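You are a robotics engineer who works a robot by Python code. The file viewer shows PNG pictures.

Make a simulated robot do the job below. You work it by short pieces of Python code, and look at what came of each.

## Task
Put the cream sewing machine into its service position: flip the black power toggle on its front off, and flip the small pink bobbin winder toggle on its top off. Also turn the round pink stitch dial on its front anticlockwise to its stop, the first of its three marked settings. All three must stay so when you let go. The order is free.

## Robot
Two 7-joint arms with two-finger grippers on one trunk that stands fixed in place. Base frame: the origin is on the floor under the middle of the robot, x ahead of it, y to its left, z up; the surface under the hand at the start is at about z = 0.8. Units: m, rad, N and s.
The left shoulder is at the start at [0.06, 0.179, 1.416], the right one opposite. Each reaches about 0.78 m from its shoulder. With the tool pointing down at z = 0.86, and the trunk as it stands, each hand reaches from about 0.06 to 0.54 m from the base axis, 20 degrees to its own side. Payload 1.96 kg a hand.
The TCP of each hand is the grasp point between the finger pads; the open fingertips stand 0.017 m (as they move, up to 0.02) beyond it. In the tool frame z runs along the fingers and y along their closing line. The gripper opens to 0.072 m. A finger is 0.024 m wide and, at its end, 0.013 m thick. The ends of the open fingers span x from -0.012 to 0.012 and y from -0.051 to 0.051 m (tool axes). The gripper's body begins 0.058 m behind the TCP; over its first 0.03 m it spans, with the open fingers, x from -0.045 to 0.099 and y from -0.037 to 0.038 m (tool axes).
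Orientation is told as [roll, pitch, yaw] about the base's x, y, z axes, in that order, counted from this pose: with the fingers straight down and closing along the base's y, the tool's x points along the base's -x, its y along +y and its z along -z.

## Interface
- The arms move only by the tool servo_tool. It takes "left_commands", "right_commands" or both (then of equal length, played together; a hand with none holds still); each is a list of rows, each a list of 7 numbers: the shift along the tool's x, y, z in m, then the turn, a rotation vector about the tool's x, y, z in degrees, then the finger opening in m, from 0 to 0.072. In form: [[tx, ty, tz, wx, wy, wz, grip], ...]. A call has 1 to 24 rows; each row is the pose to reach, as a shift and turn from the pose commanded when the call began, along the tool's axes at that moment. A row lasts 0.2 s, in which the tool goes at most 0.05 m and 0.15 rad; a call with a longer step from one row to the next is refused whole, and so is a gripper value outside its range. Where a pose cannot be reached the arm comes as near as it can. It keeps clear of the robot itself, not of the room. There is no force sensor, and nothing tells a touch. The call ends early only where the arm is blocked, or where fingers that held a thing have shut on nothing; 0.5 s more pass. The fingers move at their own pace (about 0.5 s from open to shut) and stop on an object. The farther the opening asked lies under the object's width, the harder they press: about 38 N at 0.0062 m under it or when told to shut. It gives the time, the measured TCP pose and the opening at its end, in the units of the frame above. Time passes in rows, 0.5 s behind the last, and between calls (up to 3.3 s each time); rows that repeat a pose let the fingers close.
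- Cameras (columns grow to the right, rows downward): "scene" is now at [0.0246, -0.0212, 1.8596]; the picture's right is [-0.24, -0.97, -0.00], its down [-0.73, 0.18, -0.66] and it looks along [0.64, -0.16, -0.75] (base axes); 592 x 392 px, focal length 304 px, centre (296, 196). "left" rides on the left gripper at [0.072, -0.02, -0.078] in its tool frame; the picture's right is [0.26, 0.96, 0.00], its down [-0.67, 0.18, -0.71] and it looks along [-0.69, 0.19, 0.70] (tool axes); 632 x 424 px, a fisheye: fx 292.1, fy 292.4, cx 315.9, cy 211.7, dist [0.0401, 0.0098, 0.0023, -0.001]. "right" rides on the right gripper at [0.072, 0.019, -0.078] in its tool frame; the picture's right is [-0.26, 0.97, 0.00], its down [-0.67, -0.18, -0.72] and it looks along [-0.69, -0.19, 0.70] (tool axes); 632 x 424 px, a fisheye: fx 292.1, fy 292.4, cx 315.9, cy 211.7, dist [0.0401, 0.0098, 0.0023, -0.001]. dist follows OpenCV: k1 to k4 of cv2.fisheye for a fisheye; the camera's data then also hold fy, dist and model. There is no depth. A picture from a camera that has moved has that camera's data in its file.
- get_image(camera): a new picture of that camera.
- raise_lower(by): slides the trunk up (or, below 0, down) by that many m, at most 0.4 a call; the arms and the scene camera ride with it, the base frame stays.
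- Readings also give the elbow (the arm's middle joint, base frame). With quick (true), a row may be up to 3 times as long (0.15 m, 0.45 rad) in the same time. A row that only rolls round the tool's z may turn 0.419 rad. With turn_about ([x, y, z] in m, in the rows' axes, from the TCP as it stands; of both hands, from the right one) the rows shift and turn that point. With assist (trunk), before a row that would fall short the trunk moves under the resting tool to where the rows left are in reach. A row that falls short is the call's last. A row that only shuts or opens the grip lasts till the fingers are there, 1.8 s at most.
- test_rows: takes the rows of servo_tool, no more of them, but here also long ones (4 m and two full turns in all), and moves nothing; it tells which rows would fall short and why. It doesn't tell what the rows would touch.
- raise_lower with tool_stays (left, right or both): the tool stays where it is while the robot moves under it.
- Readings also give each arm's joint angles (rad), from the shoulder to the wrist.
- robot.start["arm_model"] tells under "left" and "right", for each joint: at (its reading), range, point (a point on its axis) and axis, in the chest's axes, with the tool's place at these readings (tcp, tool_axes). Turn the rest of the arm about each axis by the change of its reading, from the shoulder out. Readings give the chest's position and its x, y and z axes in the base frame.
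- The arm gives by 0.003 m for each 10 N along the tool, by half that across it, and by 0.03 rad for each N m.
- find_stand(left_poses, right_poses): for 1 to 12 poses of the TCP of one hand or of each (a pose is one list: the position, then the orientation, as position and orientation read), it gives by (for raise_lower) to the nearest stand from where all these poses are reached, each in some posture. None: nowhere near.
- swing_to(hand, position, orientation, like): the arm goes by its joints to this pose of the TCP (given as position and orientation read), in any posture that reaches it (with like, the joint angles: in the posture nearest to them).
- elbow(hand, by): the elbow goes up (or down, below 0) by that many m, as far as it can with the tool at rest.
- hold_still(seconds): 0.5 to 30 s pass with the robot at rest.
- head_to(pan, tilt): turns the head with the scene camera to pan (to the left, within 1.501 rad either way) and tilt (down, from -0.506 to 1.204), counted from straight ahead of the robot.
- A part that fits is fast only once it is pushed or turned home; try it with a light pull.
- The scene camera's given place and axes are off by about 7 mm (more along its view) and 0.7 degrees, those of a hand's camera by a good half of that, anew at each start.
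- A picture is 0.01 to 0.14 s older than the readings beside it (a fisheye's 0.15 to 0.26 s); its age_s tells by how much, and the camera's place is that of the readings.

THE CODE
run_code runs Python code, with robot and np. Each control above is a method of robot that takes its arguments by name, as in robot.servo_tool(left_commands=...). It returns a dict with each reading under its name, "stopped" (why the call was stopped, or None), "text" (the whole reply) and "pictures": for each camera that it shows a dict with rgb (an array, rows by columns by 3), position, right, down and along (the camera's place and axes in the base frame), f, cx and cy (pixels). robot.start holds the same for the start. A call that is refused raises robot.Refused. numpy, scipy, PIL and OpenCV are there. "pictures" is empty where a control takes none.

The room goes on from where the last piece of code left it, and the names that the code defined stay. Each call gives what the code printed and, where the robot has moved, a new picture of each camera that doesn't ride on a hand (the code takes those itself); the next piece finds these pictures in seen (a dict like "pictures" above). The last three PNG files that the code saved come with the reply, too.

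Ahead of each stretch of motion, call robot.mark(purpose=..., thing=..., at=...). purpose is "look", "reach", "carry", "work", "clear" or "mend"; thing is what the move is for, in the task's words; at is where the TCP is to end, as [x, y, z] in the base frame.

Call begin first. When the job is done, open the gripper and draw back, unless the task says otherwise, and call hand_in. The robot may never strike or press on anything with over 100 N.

Request:
begin()

```text
The code runs in /workdir/runs/start0.
clock: 0.0
left_position: [0.4653, -0.0033, 1.4054]
left_orientation: [0.0, 0.0, 0.0]
left_gripper_width: 0.0719
left_joint angles: [0.417, 0.733, 1.278, 1.492, 2.438, -1.435, -2.26]
left_elbow: [0.247, 0.2236, 1.6133]
right_position: [0.3616, -0.2888, 1.3361]
right_orientation: [-0.001, 0.002, -0.001]
right_gripper_width: 0.0719
right_joint angles: [0.309, 0.047, -0.042, 2.162, 0.002, 0.932, -0.351]
right_elbow: [0.1038, -0.1926, 1.686]
trunk travel left (down, up): [-0.961, 0.029]
chest position: [0.0026, -0.001, 1.4149]
chest axes: [[1.0, 0.0, -0.0017], [0.0, 1.0, 0.0005], [0.0017, -0.0005, 1.0]]
head pan, tilt: [-0.243, 0.843]
at 0 s; pictures: scene
```

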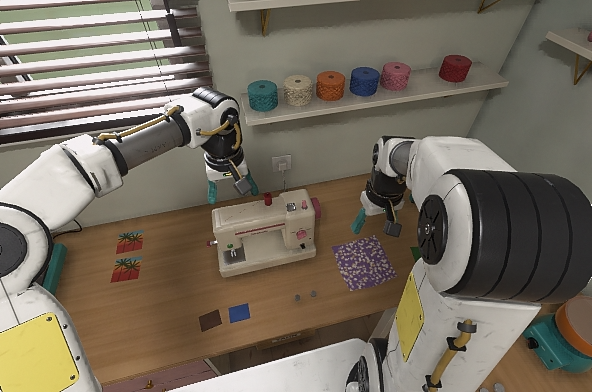

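```python
from PIL import Image
import json
print(robot.start.keys())
for k,v in robot.start.items():
    if k not in('pictures',): print(k, v)
P={}
for c in ['scene','left','right']:
    r=robot.get_image(camera=c)
    p=r['pictures'][c]; P[c]=p
    print({k:v for k,v in p.items() if k!='rgb'})
Image.fromarray(P['left']['rgb']).save('l.png');Image.fromarray(P['right']['rgb']).save('r.png')
Image.fromarray(P['scene']['rgb']).crop((190,165,350,300)).resize((1280,1080),Image.BICUBIC).save('s.png')
```

```text
dict_keys(['stopped', 'text', 'clock', 'left_position', 'left_orientation', 'left_gripper_width', 'left_joint angles', 'left_elbow', 'right_position', 'right_orientation', 'right_gripper_width', 'right_joint angles', 'right_elbow', 'trunk travel left (down, up)', 'chest position', 'chest axes', 'head pan, tilt', 'pictures', 'arm_model'])
stopped None
text clock: 0.0
left_position: [0.4653, -0.0033, 1.4054]
left_orientation: [0.0, 0.0, 0.0]
left_gripper_width: 0.0719
left_joint angles: [0.417, 0.733, 1.278, 1.492, 2.438, -1.435, -2.26]
left_elbow: [0.247, 0.2236, 1.6133]
right_position: [0.3616, -0.2888, 1.3361]
right_orientation: [-0.001, 0.002, -0.001]
right_gripper_width: 0.0719
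right_joint angles: [0.309, 0.047, -0.042, 2.162, 0.002, 0.932, -0.351]
right_elbow: [0.1038, -0.1926, 1.686]
trunk travel left (down, up): [-0.961, 0.029]
chest position: [0.0026, -0.001, 1.4149]
chest axes: [[1.0, 0.0, -0.0017], [0.0, 1.0, 0.0005], [0.0017, -0.0005, 1.0]]
head pan, tilt: [-0.243, 0.843]
clock 0.0
left_position [0.4653, -0.0033, 1.4054]
left_orientation [0.0, 0.0, 0.0]
left_gripper_width 0.0719
left_joint angles [0.417, 0.733, 1.278, 1.492, 2.438, -1.435, -2.26]
left_elbow [0.247, 0.2236, 1.6133]
right_position [0.3616, -0.2888, 1.3361]
right_orientation [-0.001, 0.002, -0.001]
right_gripper_width 0.0719
right_joint angles [0.309, 0.047, -0.042, 2.162, 0.002, 0.932, -0.351]
right_elbow [0.1038, -0.1926, 1.686]
trunk travel left (down, up) [-0.961, 0.029]
chest position [0.0026, -0.001, 1.4149]
chest axes [[1.0, 0.0, -0.0017], [0.0, 1.0, 0.0005], [0.0017, -0.0005, 1.0]]
head pan, tilt [-0.243, 0.843]
arm_model {'left': {'at': [0.41713, 0.73251, 1.27671, 1.49226, 2.43892, -1.43484, -2.26072], 'range': [[-2.25147, 2.25147], [-0.31416, 2.70526], [-2.56563, 2.56563], [0.03491, 2.56563], [-2.86234, 2.86234], [-2.00713, 0.95993], [-3.00197, 3.00197]], 'point': [[0.0578, 0.1792, -0.0996], [0.0576, 0.1793, 0.0004], [0.107, 0.2013, 0.0607], [0.2425, 0.2253, 0.1947], [0.3252, 0.1602, 0.2075], [0.4596, -0.0025, 0.1791], [0.4597, -0.0025, 0.1091]], 'axis': [[-0.0017, 0.0005, 1.0], [-0.4051, 0.9143, -0.0011], [-0.6101, -0.2713, -0.7444], [0.5343, 0.5529, -0.6394], [-0.6311, 0.7641, 0.1335], [-0.7711, -0.6367, -0.0015], [-0.0025, 0.0007, 1.0]], 'slides': [False, False, False, False, False, False, False], 'tcp': [0.46, -0.0026, -0.0089], 'tool_axes': [[-1.0, -0.0003, -0.0025], [-0.0003, 1.0, -0.0007], [0.0025, -0.0007, -1.0]]}, 'right': {'at': [0.30857, 0.0466, -0.04136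, 2.16264, 0.00262, 0.93166, -0.35168], 'range': [[-2.25147, 2.25147], [-0.31416, 2.70526], [-2.56563, 2.56563], [0.03491, 2.56563], [-2.86234, 2.86234], [-2.00713, 0.95993], [-3.00197, 3.00197]], 'point': [[0.0578, -0.1779, -0.0994], [0.0576, -0.1778, 0.0006], [0.0611, -0.1789, 0.0815], [0.1016, -0.1933, 0.2687], [0.1966, -0.2281, 0.2369], [0.3573, -0.287, 0.1104], [0.3575, -0.287, 0.0404]], 'axis': [[0.0017, -0.0005, -1.0], [0.3037, 0.9528, 0.0], [0.0427, -0.0136, 0.999], [0.3428, 0.9394, -0.0018], [0.755, -0.2767, -0.5945], [0.3443, 0.9389, 0.0002], [0.0024, -0.0006, -1.0]], 'slides': [False, False, False, False, False, False, False], 'tcp': [0.3577, -0.2871, -0.0776], 'tool_axes': [[-1.0, -0.0002, -0.0024], [-0.0002, 1.0, -0.0006], [0.0024, -0.0006, -1.0]]}}
{'position': array([ 0.0246, -0.0212,  1.8596]), 'right': array([-2.410e-01, -9.705e-01, -1.000e-04]), 'down': array([-0.7256,  0.1802, -0.6642]), 'along': array([ 0.6446, -0.16  , -0.7476]), 'f': 304.1, 'cx': 296.0, 'cy': 196.0, 'age_s': 0.105}
{'position': array([ 0.3926, -0.0232,  1.4838]), 'right': array([-2.621e-01,  9.650e-01,  5.000e-04]), 'down': array([0.6757, 0.1831, 0.7141]), 'along': array([ 0.6891,  0.1875, -0.7   ]), 'f': 292.1, 'cx': 315.9, 'cy': 211.7, 'fy': 292.4, 'dist': array([ 0.0401,  0.0098,  0.0023, -0.001 ]), 'model': 'fisheye', 'age_s': 0.193}
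{'position': array([ 0.2914, -0.268 ,  1.4153]), 'right': array([2.615e-01, 9.652e-01, 7.000e-04]), 'down': array([ 0.6745, -0.1832,  0.7152]), 'along': array([ 0.6904, -0.1866, -0.6989]), 'f': 292.1, 'cx': 315.9, 'cy': 211.7, 'fy': 292.4, 'dist': array([ 0.0401,  0.0098,  0.0023, -0.001 ]), 'model': 'fisheye', 'age_s': 0.237}
at 0 s; pictures: l.png, r.png, s.png
```

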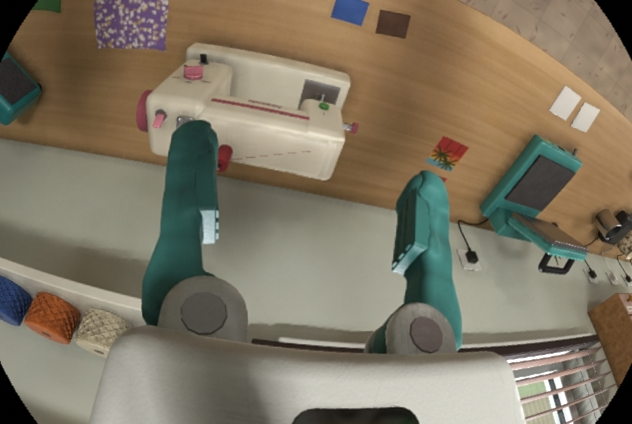

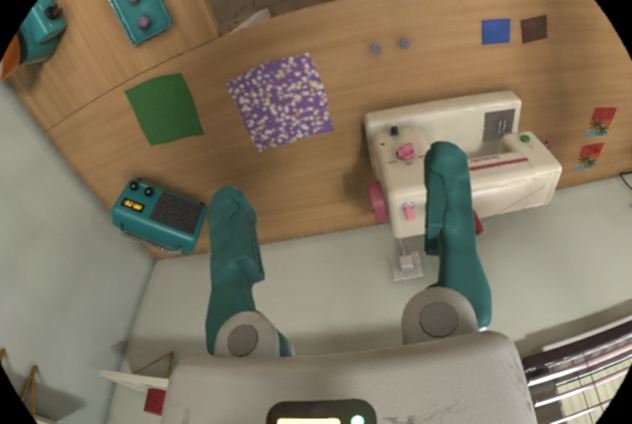

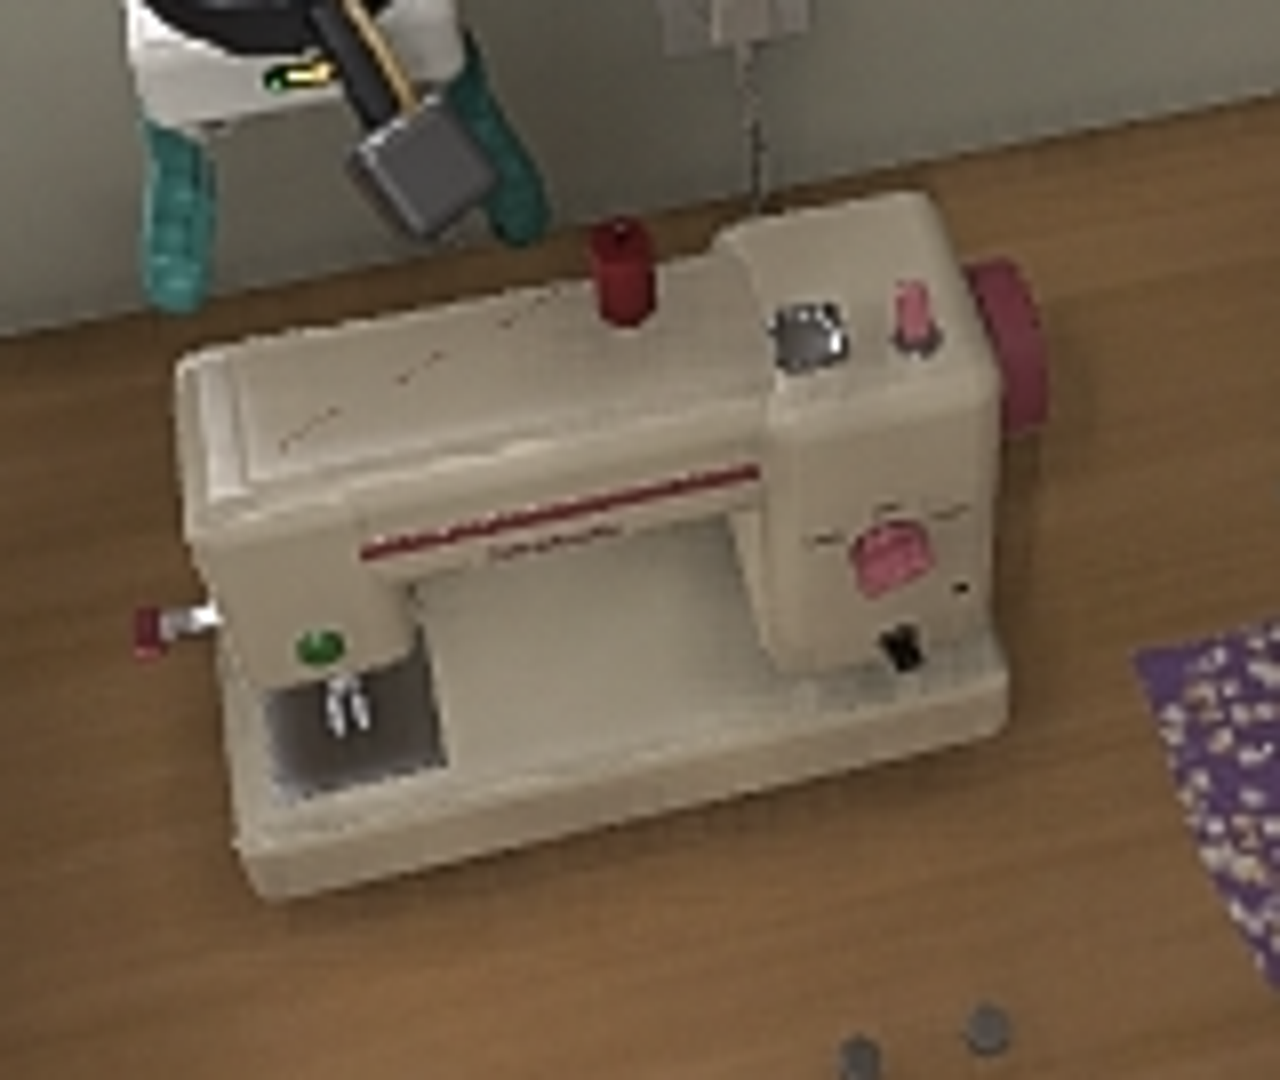

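```python
import cv2
from PIL import ImageDraw
def snap(c,n=1):
    ps=[robot.get_image(camera=c)['pictures'][c] for _ in range(n)]
    p=dict(ps[-1]); p['rgb']=np.clip(np.mean([q['rgb'].astype(float) for q in ps],0)+.5,0,255).astype(np.uint8)
    return p
def ray(p,u,v):
    if p.get('model')=='fisheye':
        K=np.array([[p['f'],0,p['cx']],[0,p['fy'],p['cy']],[0,0,1.]])
        x,y=cv2.fisheye.undistortPoints(np.array([[[u,v]]],float),K,np.array(p['dist'],float))[0,0]
    else: x=(u-p['cx'])/p['f'];y=(v-p['cy'])/p['f']
    d=x*np.array(p['right'])+y*np.array(p['down'])+np.array(p['along'])
    return np.array(p['position']),d/np.linalg.norm(d)
def proj(p,X):
    X=np.atleast_2d(X)-p['position']
    c=np.c_[X@p['right'],X@p['down'],X@p['along']]
    if p.get('model')=='fisheye':
        r=np.hypot(c[:,0],c[:,1]); th=np.arctan2(r,c[:,2]); k=p['dist']
        td=th*(1+k[0]*th**2+k[1]*th**4+k[2]*th**6+k[3]*th**8)
        return np.c_[p['f']*td*c[:,0]/r+p['cx'],p['fy']*td*c[:,1]/r+p['cy']]
    return np.c_[p['f']*c[:,0]/c[:,2]+p['cx'],p['f']*c[:,1]/c[:,2]+p['cy']]
def tri(obs):
    A=np.zeros((3,3));b=np.zeros(3);rs=[]
    for p,u,v in obs:
        o,d=ray(p,u,v);M=np.eye(3)-np.outer(d,d);A+=M;b+=M@o;rs.append((o,M))
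    X=np.linalg.solve(A,b)
    return X.round(4),[round(float(np.linalg.norm(M@(X-o))),4) for o,M in rs]
def zoom(p,box,name,s=None,pts=None,grid=10):
    x0,y0,x1,y1=box
    if s is None: s=max(1,int(1100/max(x1-x0,y1-y0)))
    im=Image.fromarray(p['rgb']).crop(box).resize(((x1-x0)*s,(y1-y0)*s),Image.BICUBIC)
    d=ImageDraw.Draw(im)
    for x in range((x0//grid+1)*grid,x1,grid):
        X=(x-x0+.5)*s; d.line([X,0,X,8],fill='yellow'); d.text((X-8,9),str(x),fill='yellow')
    for y in range((y0//grid+1)*grid,y1,grid):
        Y=(y-y0+.5)*s; d.line([0,Y,8,Y],fill='yellow'); d.text((9,Y-5),str(y),fill='yellow')
    if pts is not None:
        for u,v in pts:
            X=(u-x0+.5)*s;Y=(v-y0+.5)*s; d.ellipse([X-2,Y-2,X+2,Y+2],fill='cyan')
    im.save(name); print(name,'scale',s,'origin',x0,y0)
for c in P: P[c]=snap(c,4)
zoom(P['left'],(130,30,250,150),'l.png')
zoom(P['right'],(350,110,470,240),'r.png')
zoom(P['scene'],(270,180,330,260),'s.png')
```

```text
l.png scale 9 origin 130 30
r.png scale 8 origin 350 110
s.png scale 13 origin 270 180
at 0 s; pictures: l.png, r.png, s.png
```

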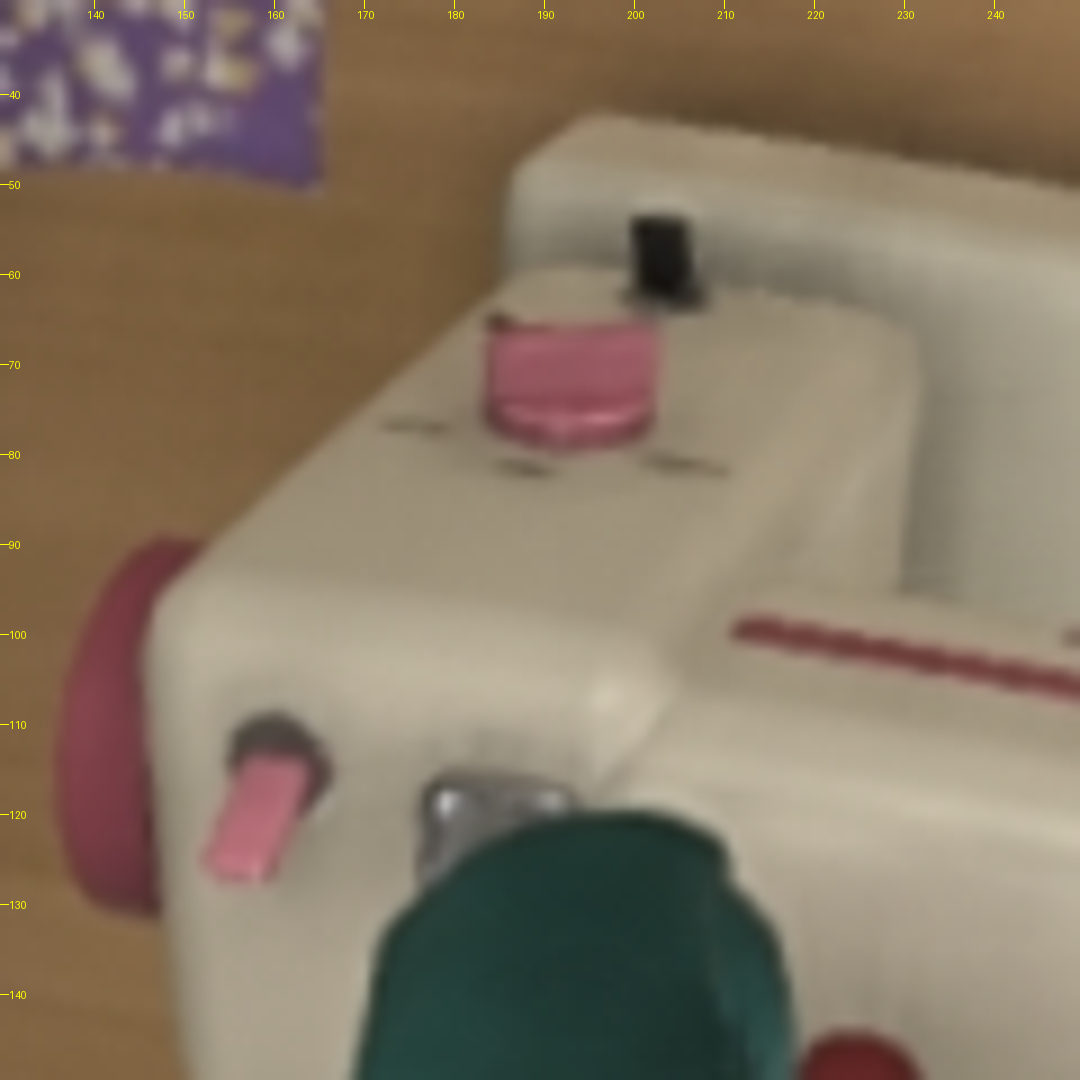

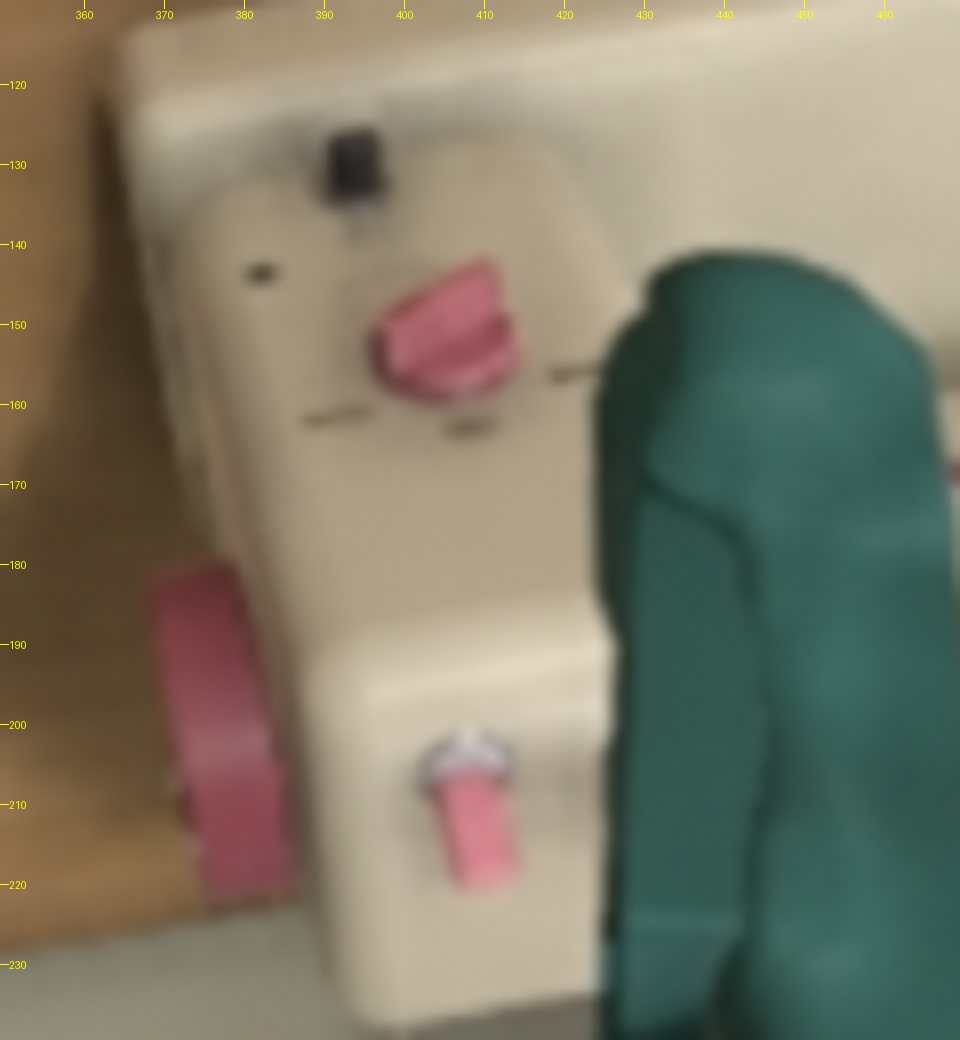

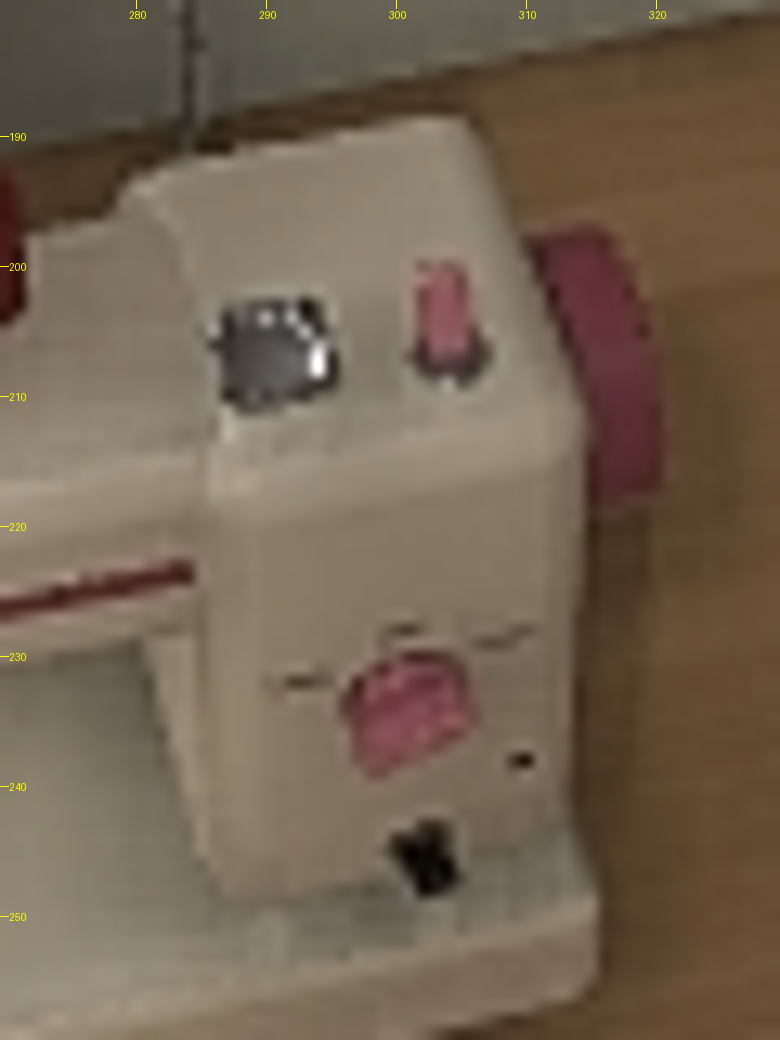

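```python
L,R,S=P['left'],P['right'],P['scene']
F={
'mark_top':((187.6,81.5),(408,162.8),(300.5,228)),
'mark_right':((175.3,76.8),(391.5,161.4),(308.3,228.5)),
'mark_left':((205.5,81.2),None,(292.7,232)),
'dot':((184.7,65.2),(382.1,143.6),(309.6,238)),
'pink_tip':((156,126),(410.3,219.3),(303.3,200.3)),
'pink_base':((160.4,114.6),(407.8,206.5),(304,206.5)),
'black_tip':((202.7,54.5),(393.7,126.7),(302.8,247)),
'black_base':((203.2,62.7),(393.8,135),(302,244.5)),
'dial_bar_l':((202.5,65.7),(410.7,142.2),(298,239)),
'dial_bar_r':((183.7,66.5),(397.5,150),(306,236)),
'green':((324,105),(525,138),(229.7,245.5)),
'blue':((350,10),(496,31.5),(239,313)),
'brown':((393,23.5),(534,28.5),(210,320.5)),
'purple_c':((165.3,51),(333,130),(332,246)),
}
for k,(l,r,s) in F.items():
    o=[(p,*q) for p,q in zip((L,R,S),(l,r,s)) if q]
    print(k,tri(o), tri(o[:2]))
zoom(L,(280,20,420,200),'l.png')
zoom(R,(450,70,580,240),'r.png')
```

```text
mark_top (array([ 0.6042, -0.1874,  1.0211]), [0.004, 0.0041, 0.0067]) (array([ 0.6022, -0.1907,  1.0245]), [0.0019, 0.0019])
mark_right (array([ 0.6025, -0.2143,  1.0116]), [0.0035, 0.0039, 0.0065]) (array([ 0.601 , -0.2174,  1.0142]), [0.0015, 0.0015])
mark_left (array([ 0.5891, -0.1523,  1.0324]), [0.0034, 0.0034]) (array([ 0.5891, -0.1523,  1.0324]), [0.0034, 0.0034])
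dot (array([ 0.6023, -0.2205,  0.9519]), [0.0034, 0.0041, 0.0061]) (array([ 0.6009, -0.2232,  0.955 ]), [0.002, 0.002])
pink_tip (array([ 0.6442, -0.2064,  1.1123]), [0.0039, 0.0039, 0.0067]) (array([ 0.6422, -0.2096,  1.1138]), [0.0016, 0.0016])
pink_base (array([ 0.6334, -0.2061,  1.0942]), [0.0037, 0.0039, 0.0067]) (array([ 0.6316, -0.2094,  1.096 ]), [0.0015, 0.0015])
black_tip (array([ 0.5831, -0.1916,  0.9321]), [0.0042, 0.0041, 0.0068]) (array([ 0.581 , -0.1948,  0.9361]), [0.002, 0.002])
black_base (array([ 0.6027, -0.1924,  0.9241]), [0.0036, 0.0065, 0.0068]) (array([ 0.6009, -0.195 ,  0.9309]), [0.0037, 0.0037])
dial_bar_l (array([ 0.585 , -0.1734,  0.9883]), [0.004, 0.0047, 0.0062]) (array([ 0.583 , -0.1764,  0.9926]), [0.0028, 0.0028])
dial_bar_r (array([ 0.583 , -0.201 ,  1.0049]), [0.0039, 0.0054, 0.008]) (array([ 0.5819, -0.2041,  1.0105]), [0.0021, 0.0021])
green (array([0.6121, 0.0548, 0.9934]), [0.0061, 0.006, 0.006]) (array([0.6059, 0.047 , 1.005 ]), [0.004, 0.004])
blue (array([0.4525, 0.0692, 0.8249]), [0.0052, 0.0077, 0.0056]) (array([0.4512, 0.0611, 0.8438]), [0.0043, 0.0043])
brown (array([0.451 , 0.1664, 0.8236]), [0.0058, 0.0081, 0.0054]) (array([0.4492, 0.1543, 0.8449]), [0.0046, 0.0046])
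purple_c (array([ 0.6171, -0.3153,  0.8386]), [0.0011, 0.002, 0.0017]) (array([ 0.6169, -0.3159,  0.8394]), [0.0014, 0.0014])
l.png scale 6 origin 280 20
r.png scale 6 origin 450 70
at 0 s; pictures: l.png, r.png
```

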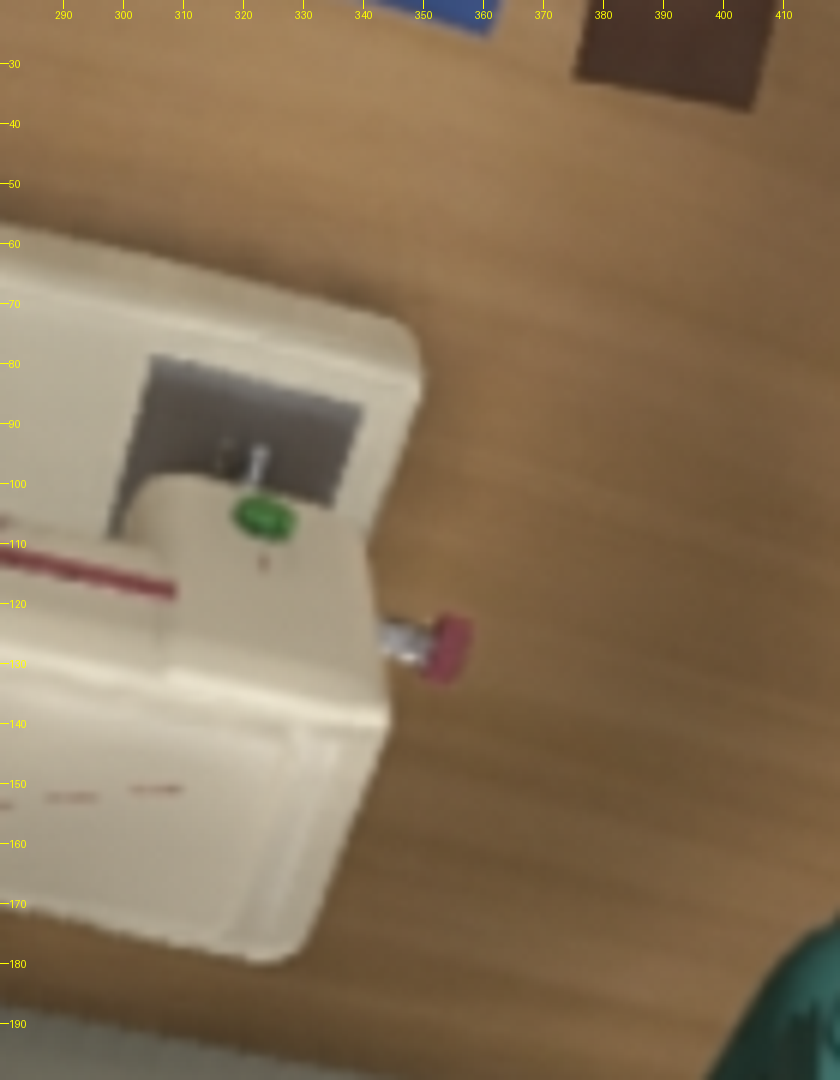

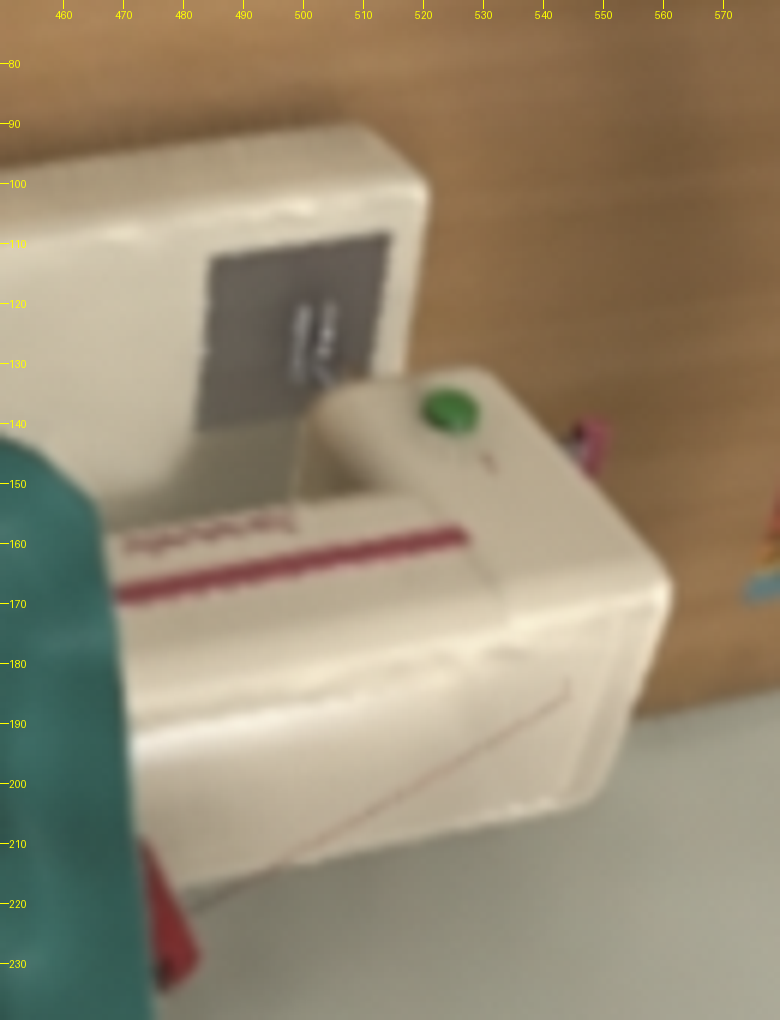

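```python
from scipy.spatial.transform import Rotation as Rot, Slerp
print('yarn',tri([(L,100,331),(S,297,90)]),tri([(L,53,317),(S,331,85)]))
print('socket',tri([(R,406,266),(S,281.5,163)]))
def onz(p,u,v,z):
    o,d=ray(p,u,v);return (o+d*(z-o[2])/d[2]).round(4)
def onx(p,u,v,x):
    o,d=ray(p,u,v);return (o+d*(x-o[0])/d[0]).round(4)
print('stripe L end',tri([(L,308.5,117.8),(R,527.3,158.6),(S,235,233.7)]))
print('stripe',onz(L,211,99.3,1.06),onz(L,308.5,117.8,1.06),onz(R,469,168.7,1.06),onz(R,527.3,158.6,1.06),onz(S,284.3,223.4,1.06),onz(S,235,233.7,1.06))
print('base',onz(L,187,49,.885),onz(L,349,83,.885),onz(R,368,125,.885),onz(R,520,101,.885))
print(tri([(L,187,49),(R,368,125),(S,315,249)]),tri([(L,349,83),(R,520,101),(S,220,270.5)]))
print('plate',tri([(L,304.7,78.5),(R,484.3,112.3),(S,245.3,260)]))
R0=np.diag([-1.,1,-1])
def Rm(o): return Rot.from_euler('xyz',o).as_matrix()@R0
def eul(M): return Rot.from_matrix(M@R0.T).as_euler('xyz')
def ori(pitch,roll=0,yaw=0):
    # pitch: degrees from straight down toward +x; roll about tool z (positive clockwise seen from the robot)
    return Rot.from_euler('z',yaw,degrees=True).as_matrix()@Rot.from_euler('y',-pitch,degrees=True).as_matrix()@R0@Rot.from_euler('z',roll,degrees=True).as_matrix()
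poses=[([.665,-.208,1.125],ori(15)),([.58,-.19,1.0],ori(89.9,60)),([.58,-.19,1.0],ori(89.9,-60)),([.52,-.19,1.0],ori(89.9,60)),([.57,-.194,.93],ori(55))]
print(robot.find_stand(right_poses=[list(p)+list(map(float,eul(M))) for p,M in poses])['text'])
for dz in (0,-.1,-.15,-.2,-.25,-.3):
    q=dict(L);q['position']=L['position']+[0,0,dz]
    print(dz,proj(q,np.array([[.637,-.208,1.105],[.59,-.19,1.0],[.59,-.194,.93]])).round().tolist())
```

```text
yarn (array([ 0.8635, -0.2412,  1.3686]), [0.0103, 0.0103]) (array([ 0.8869, -0.3553,  1.3611]), [0.005, 0.005])
socket (array([ 0.9843, -0.1978,  0.9819]), [0.0044, 0.0044])
stripe L end (array([0.6169, 0.0287, 1.047 ]), [0.0056, 0.0055, 0.0062])
stripe [ 0.6085 -0.1362  1.06  ] [0.6063 0.0228 1.06  ] [ 0.611  -0.0946  1.06  ] [0.612  0.0185 1.06  ] [ 0.6074 -0.1266  1.06  ] [0.6056 0.0337 1.06  ]
base [ 0.5894 -0.2449  0.885 ] [0.5899 0.103  0.885 ] [ 0.5982 -0.2402  0.885 ] [0.6007 0.1059 0.885 ]
(array([ 0.5872, -0.2379,  0.8975]), [0.0031, 0.0045, 0.0058]) (array([0.5966, 0.1098, 0.8778]), [0.0063, 0.0073, 0.0066])
plate (array([0.608 , 0.0155, 0.8892]), [0.0063, 0.0055, 0.0069])
by: -0.1
0 [[158.0, 121.0], [193.0, 71.0], [203.0, 59.0]]
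-0.1 [[129.0, 159.0], [170.0, 94.0], [184.0, 77.0]]
-0.15 [[111.0, 185.0], [155.0, 109.0], [172.0, 88.0]]
-0.2 [[90.0, 215.0], [138.0, 128.0], [159.0, 102.0]]
-0.25 [[68.0, 252.0], [118.0, 152.0], [143.0, 120.0]]
-0.3 [[45.0, 296.0], [95.0, 182.0], [124.0, 141.0]]
at 0 s; pictures: scene
```

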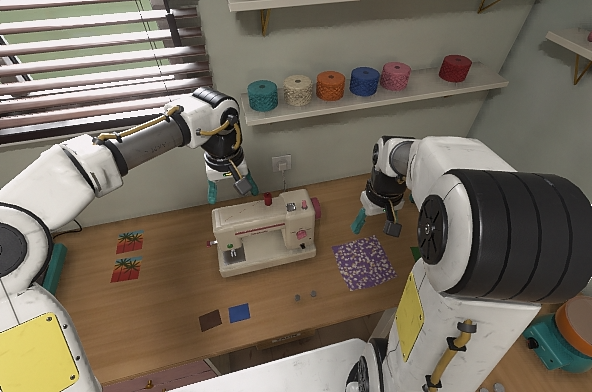

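```python
cmd={'p':np.array(robot.start['right_position'],float),'R':Rm(robot.start['right_orientation']),'g':0.072}
def rows_of(path):
    out=[]
    for p,M,g in path:
        t=cmd['R'].T@(np.array(p)-cmd['p']); w=Rot.from_matrix(cmd['R'].T@M).as_rotvec(degrees=True)
        out.append([float(x) for x in (*t,*w,g)])
    return out
def ease(n):
    s=np.arange(1,n+1)/n
    return 0.5*s+0.5*(3*s**2-2*s**3)
def seg(p,M,g,via=None,v=0.035,w=0.12,n=None,frm=None,gspan=(0,1)):
    p0,M0,g0=frm if frm else (cmd['p'],cmd['R'],cmd['g'])
    p0=np.array(p0,float);p=np.array(p,float)
    C=[p0]+[np.array(x,float) for x in (via or [])]+[p]
    def bz(s):
        c=C
        while len(c)>1: c=[a+(b-a)*s for a,b in zip(c,c[1:])]
        return c[0]
    ss=np.linspace(0,1,101);pts=np.array([bz(s) for s in ss]);cl=np.r_[0,np.cumsum(np.linalg.norm(np.diff(pts,axis=0),axis=1))]+ss*1e-9
    rv=Rot.from_matrix(M0.T@M).as_rotvec()
    if n is None: n=max(1,int(np.ceil(1.25*max(cl[-1]/v,np.linalg.norm(rv)/w))))
    return [(bz(np.interp(s*cl[-1],cl,ss)),M0@Rot.from_rotvec(rv*s).as_matrix(),g0+(g-g0)*np.clip((s-gspan[0])/(gspan[1]-gspan[0]),0,1)) for s in ease(n)]
last=None
def go(path,**k):
    global last
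    r=robot.servo_tool(right_commands=rows_of(path),**k); last=r
    cmd['p'],cmd['R'],cmd['g']=np.array(path[-1][0],float),path[-1][1],path[-1][2]
    print(r['text']); print('stopped',r['stopped'],'err',(np.array(r['right_position'])-cmd['p']).round(4),Rot.from_matrix(cmd['R'].T@Rm(r['right_orientation'])).as_rotvec(degrees=True).round(2))
    return r
def test(path): print(robot.test_rows(right_commands=rows_of(path))['text'])
for pit in (15,20):
    pa=seg([.662,-.208,1.165],ori(pit),0.0,v=.045)
    print(len(pa)); test(pa+[([.675,-.208,1.12],ori(pit),0),([.63,-.208,1.13],ori(pit),0)])
```

```text
10
every row is in reach
10
every row is in reach
at 0 s; pictures: scene
```

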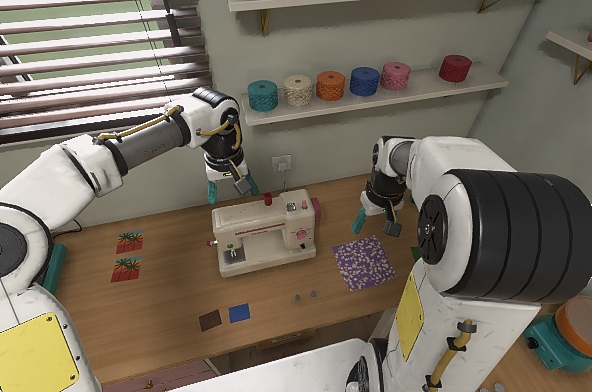

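```python
tgt=[.660,-.208,1.165]
robot.mark(purpose='reach',thing='pink bobbin winder toggle',at=tgt)
go(seg(tgt,ori(15),0.0,via=[[.61,-.215,1.27]],v=.045))
R1=snap('right',4);L1=snap('left',4);S1=snap('scene',4)
Image.fromarray(R1['rgb']).resize((1264,848),Image.BICUBIC).save('r.png')
zoom(L1,(90,40,230,220),'l.png')
```

```text
clock: 3.5
left_position: [0.4649, -0.0035, 1.4056]
left_orientation: [0.0, 0.002, 0.0]
left_gripper_width: 0.0719
left_joint angles: [0.421, 0.728, 1.281, 1.499, 2.442, -1.435, -2.257]
left_elbow: [0.2392, 0.2239, 1.6123]
right_position: [0.6576, -0.2077, 1.1647]
right_orientation: [-0.001, -0.263, -0.001]
right_gripper_width: 0.0
right_joint angles: [0.059, 1.182, 0.017, 0.948, -0.005, 0.747, -0.049]
right_elbow: [0.3207, -0.195, 1.4849]
right joints allow a turn about the tool's z of: [3.316, -3.316]
trunk travel left (down, up): [-0.961, 0.029]
chest position: [0.0034, -0.0007, 1.4153]
chest axes: [[1.0, 0.0, -0.0027], [0.0, 1.0, 0.0003], [0.0027, -0.0003, 1.0]]
head pan, tilt: [-0.243, 0.843]
stopped None err [-0.0024  0.0003 -0.0003] [ 0.07 -0.07  0.06]
l.png scale 6 origin 90 40
at 4 s; pictures: scene, r.png, l.png
```

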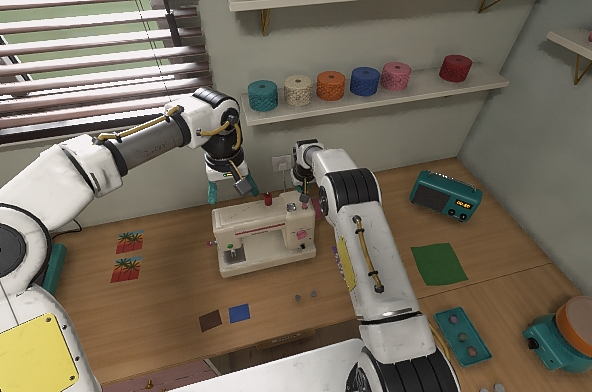

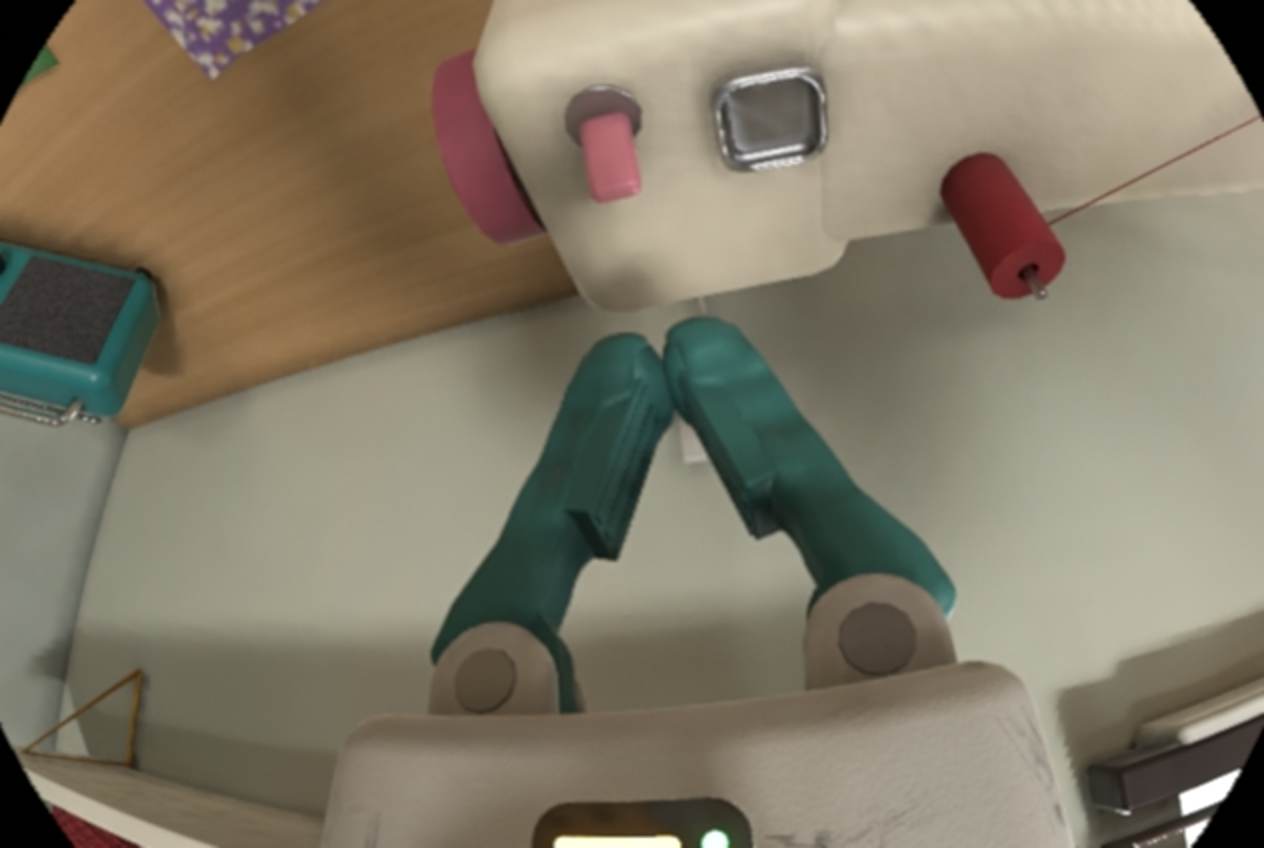

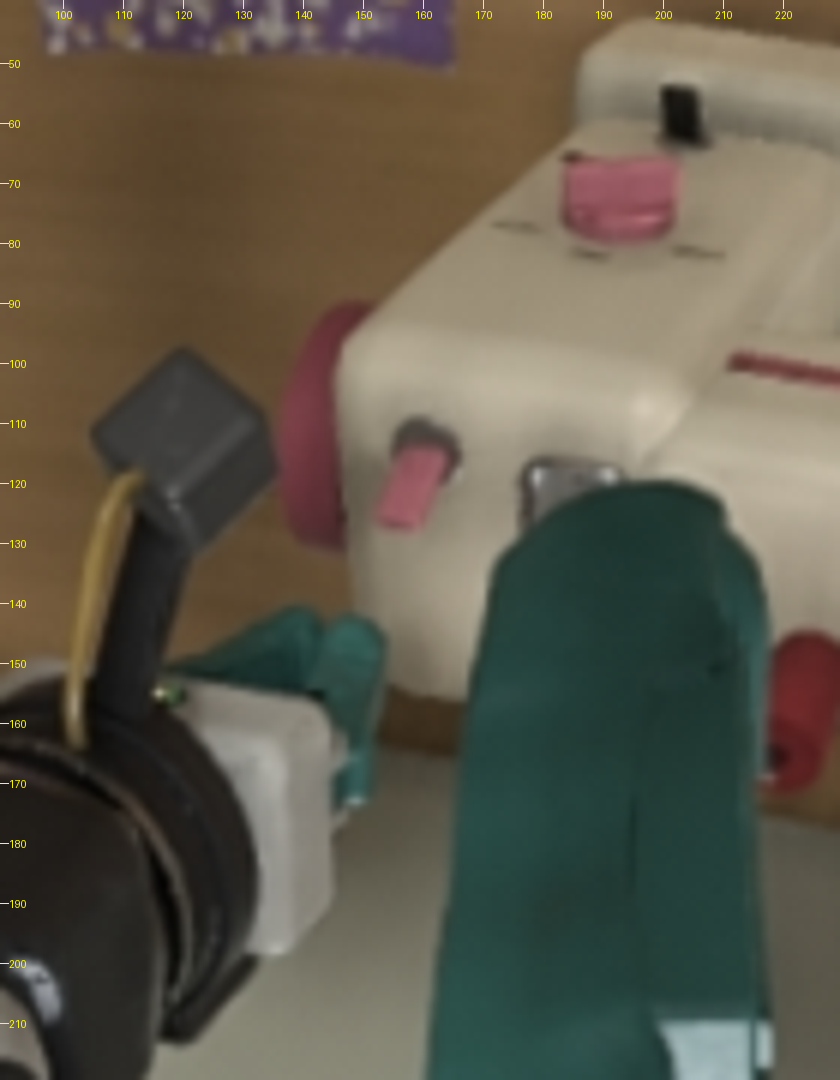

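```python
def tool(r,side='right'): return np.array(r[side+'_position']),Rm(r[side+'_orientation'])
T1=tool(last)
tp=np.array([[0,0,0],[0,0,.01],[0,0,.017],[.012,0,0],[.012,0,.01],[-.012,0,0],[-.012,0,.01]])
W=T1[0]+tp@T1[1].T
zoom(R1,(270,25,430,125),'a.png',pts=proj(R1,np.array([[.6316,-.2094,1.096],[.6422,-.2096,1.1138]])))
zoom(R1,(265,145,415,290),'b.png',pts=proj(R1,W))
zoom(L1,(125,100,200,175),'c.png',pts=proj(L1,W))
print(R1['position'],T1[1].T@(R1['position']-T1[0]))
```

```text
a.png scale 6 origin 270 25
b.png scale 7 origin 265 145
c.png scale 14 origin 125 100
[ 0.5691 -0.1862  1.2227] [ 0.07039883  0.02133246 -0.07904069]
at 4 s; pictures: a.png, b.png, c.png
```

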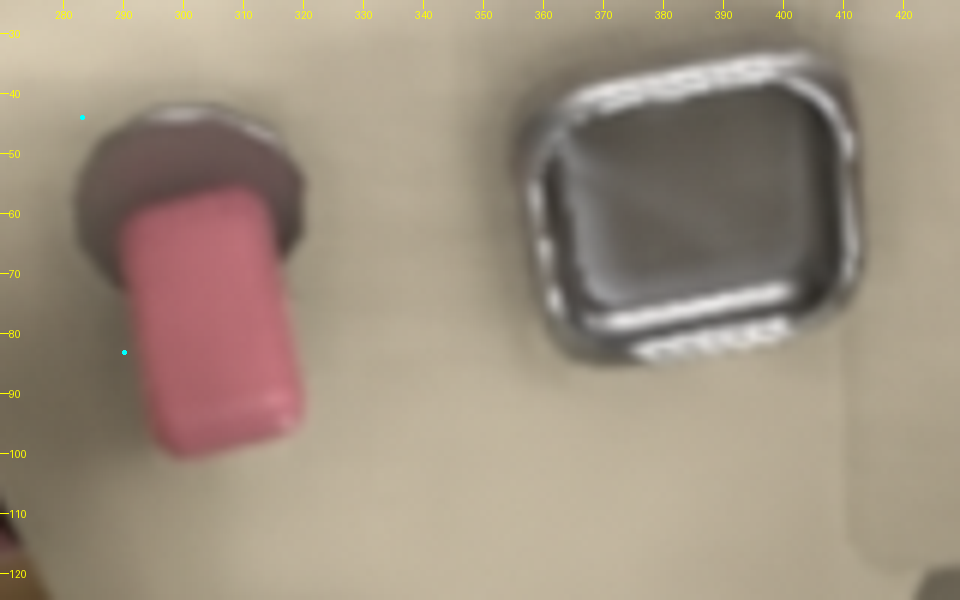

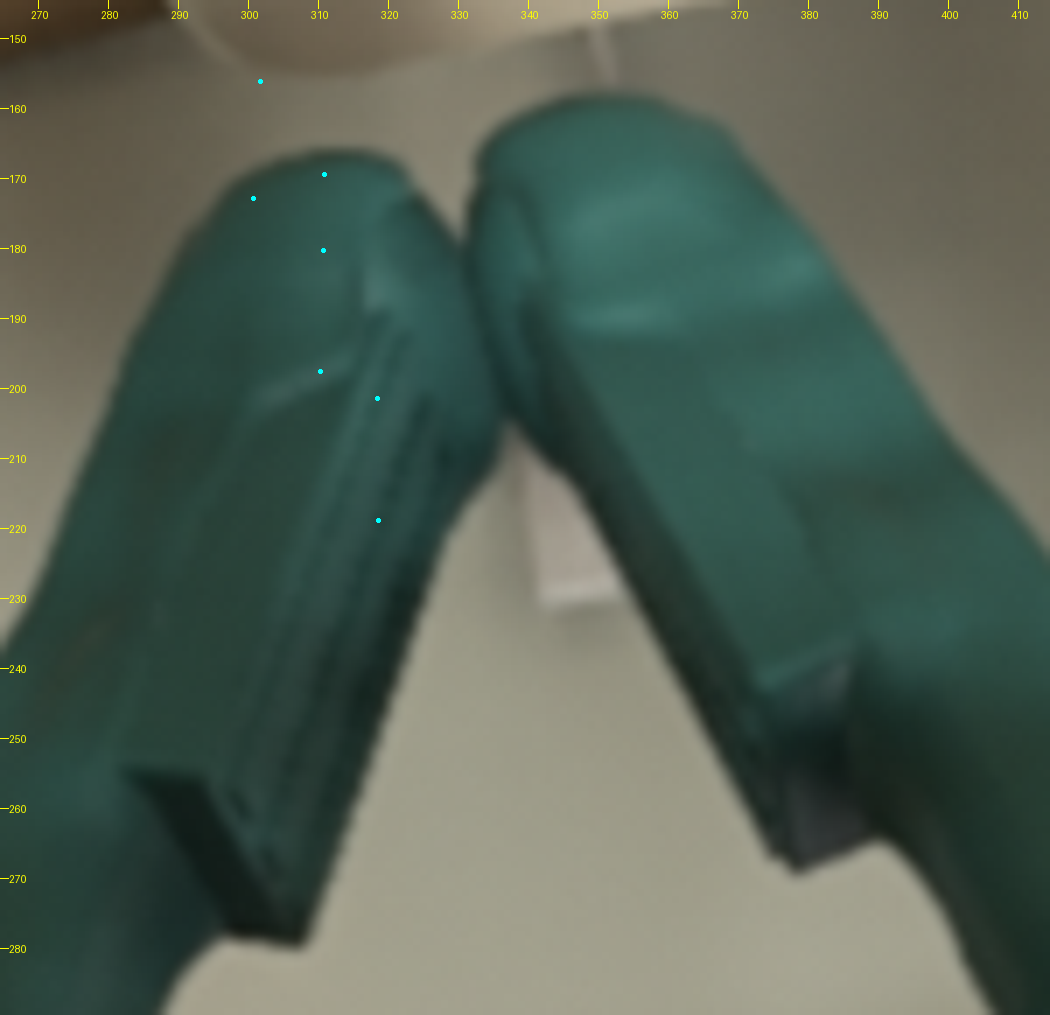

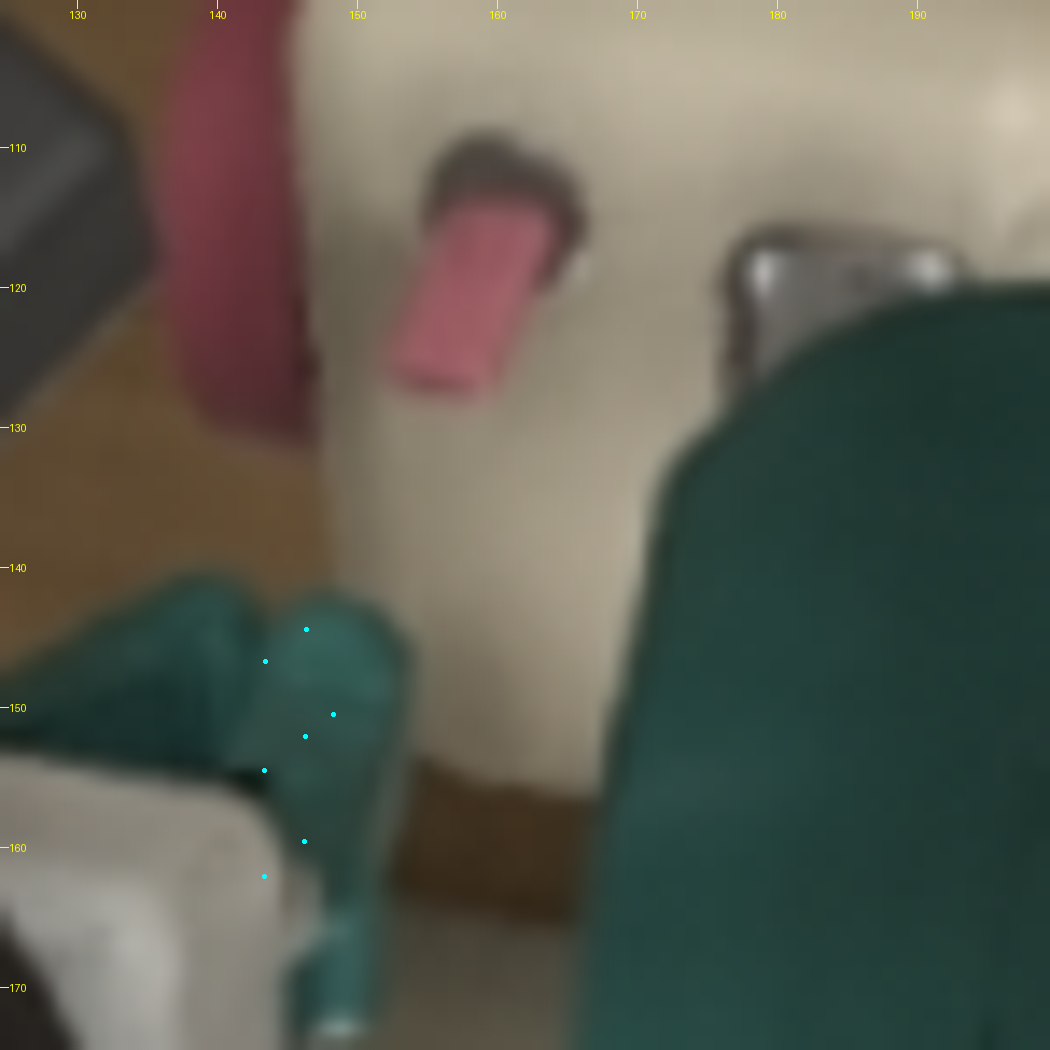

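```python
zoom(R,(100,30,350,270),'a.png',s=5)
zoom(R1,(0,0,250,240),'b.png',s=5)
zoom(S1,(320,150,490,300),'c.png',s=7)
```

```text
a.png scale 5 origin 100 30
b.png scale 5 origin 0 0
c.png scale 7 origin 320 150
at 4 s; pictures: a.png, b.png, c.png
```

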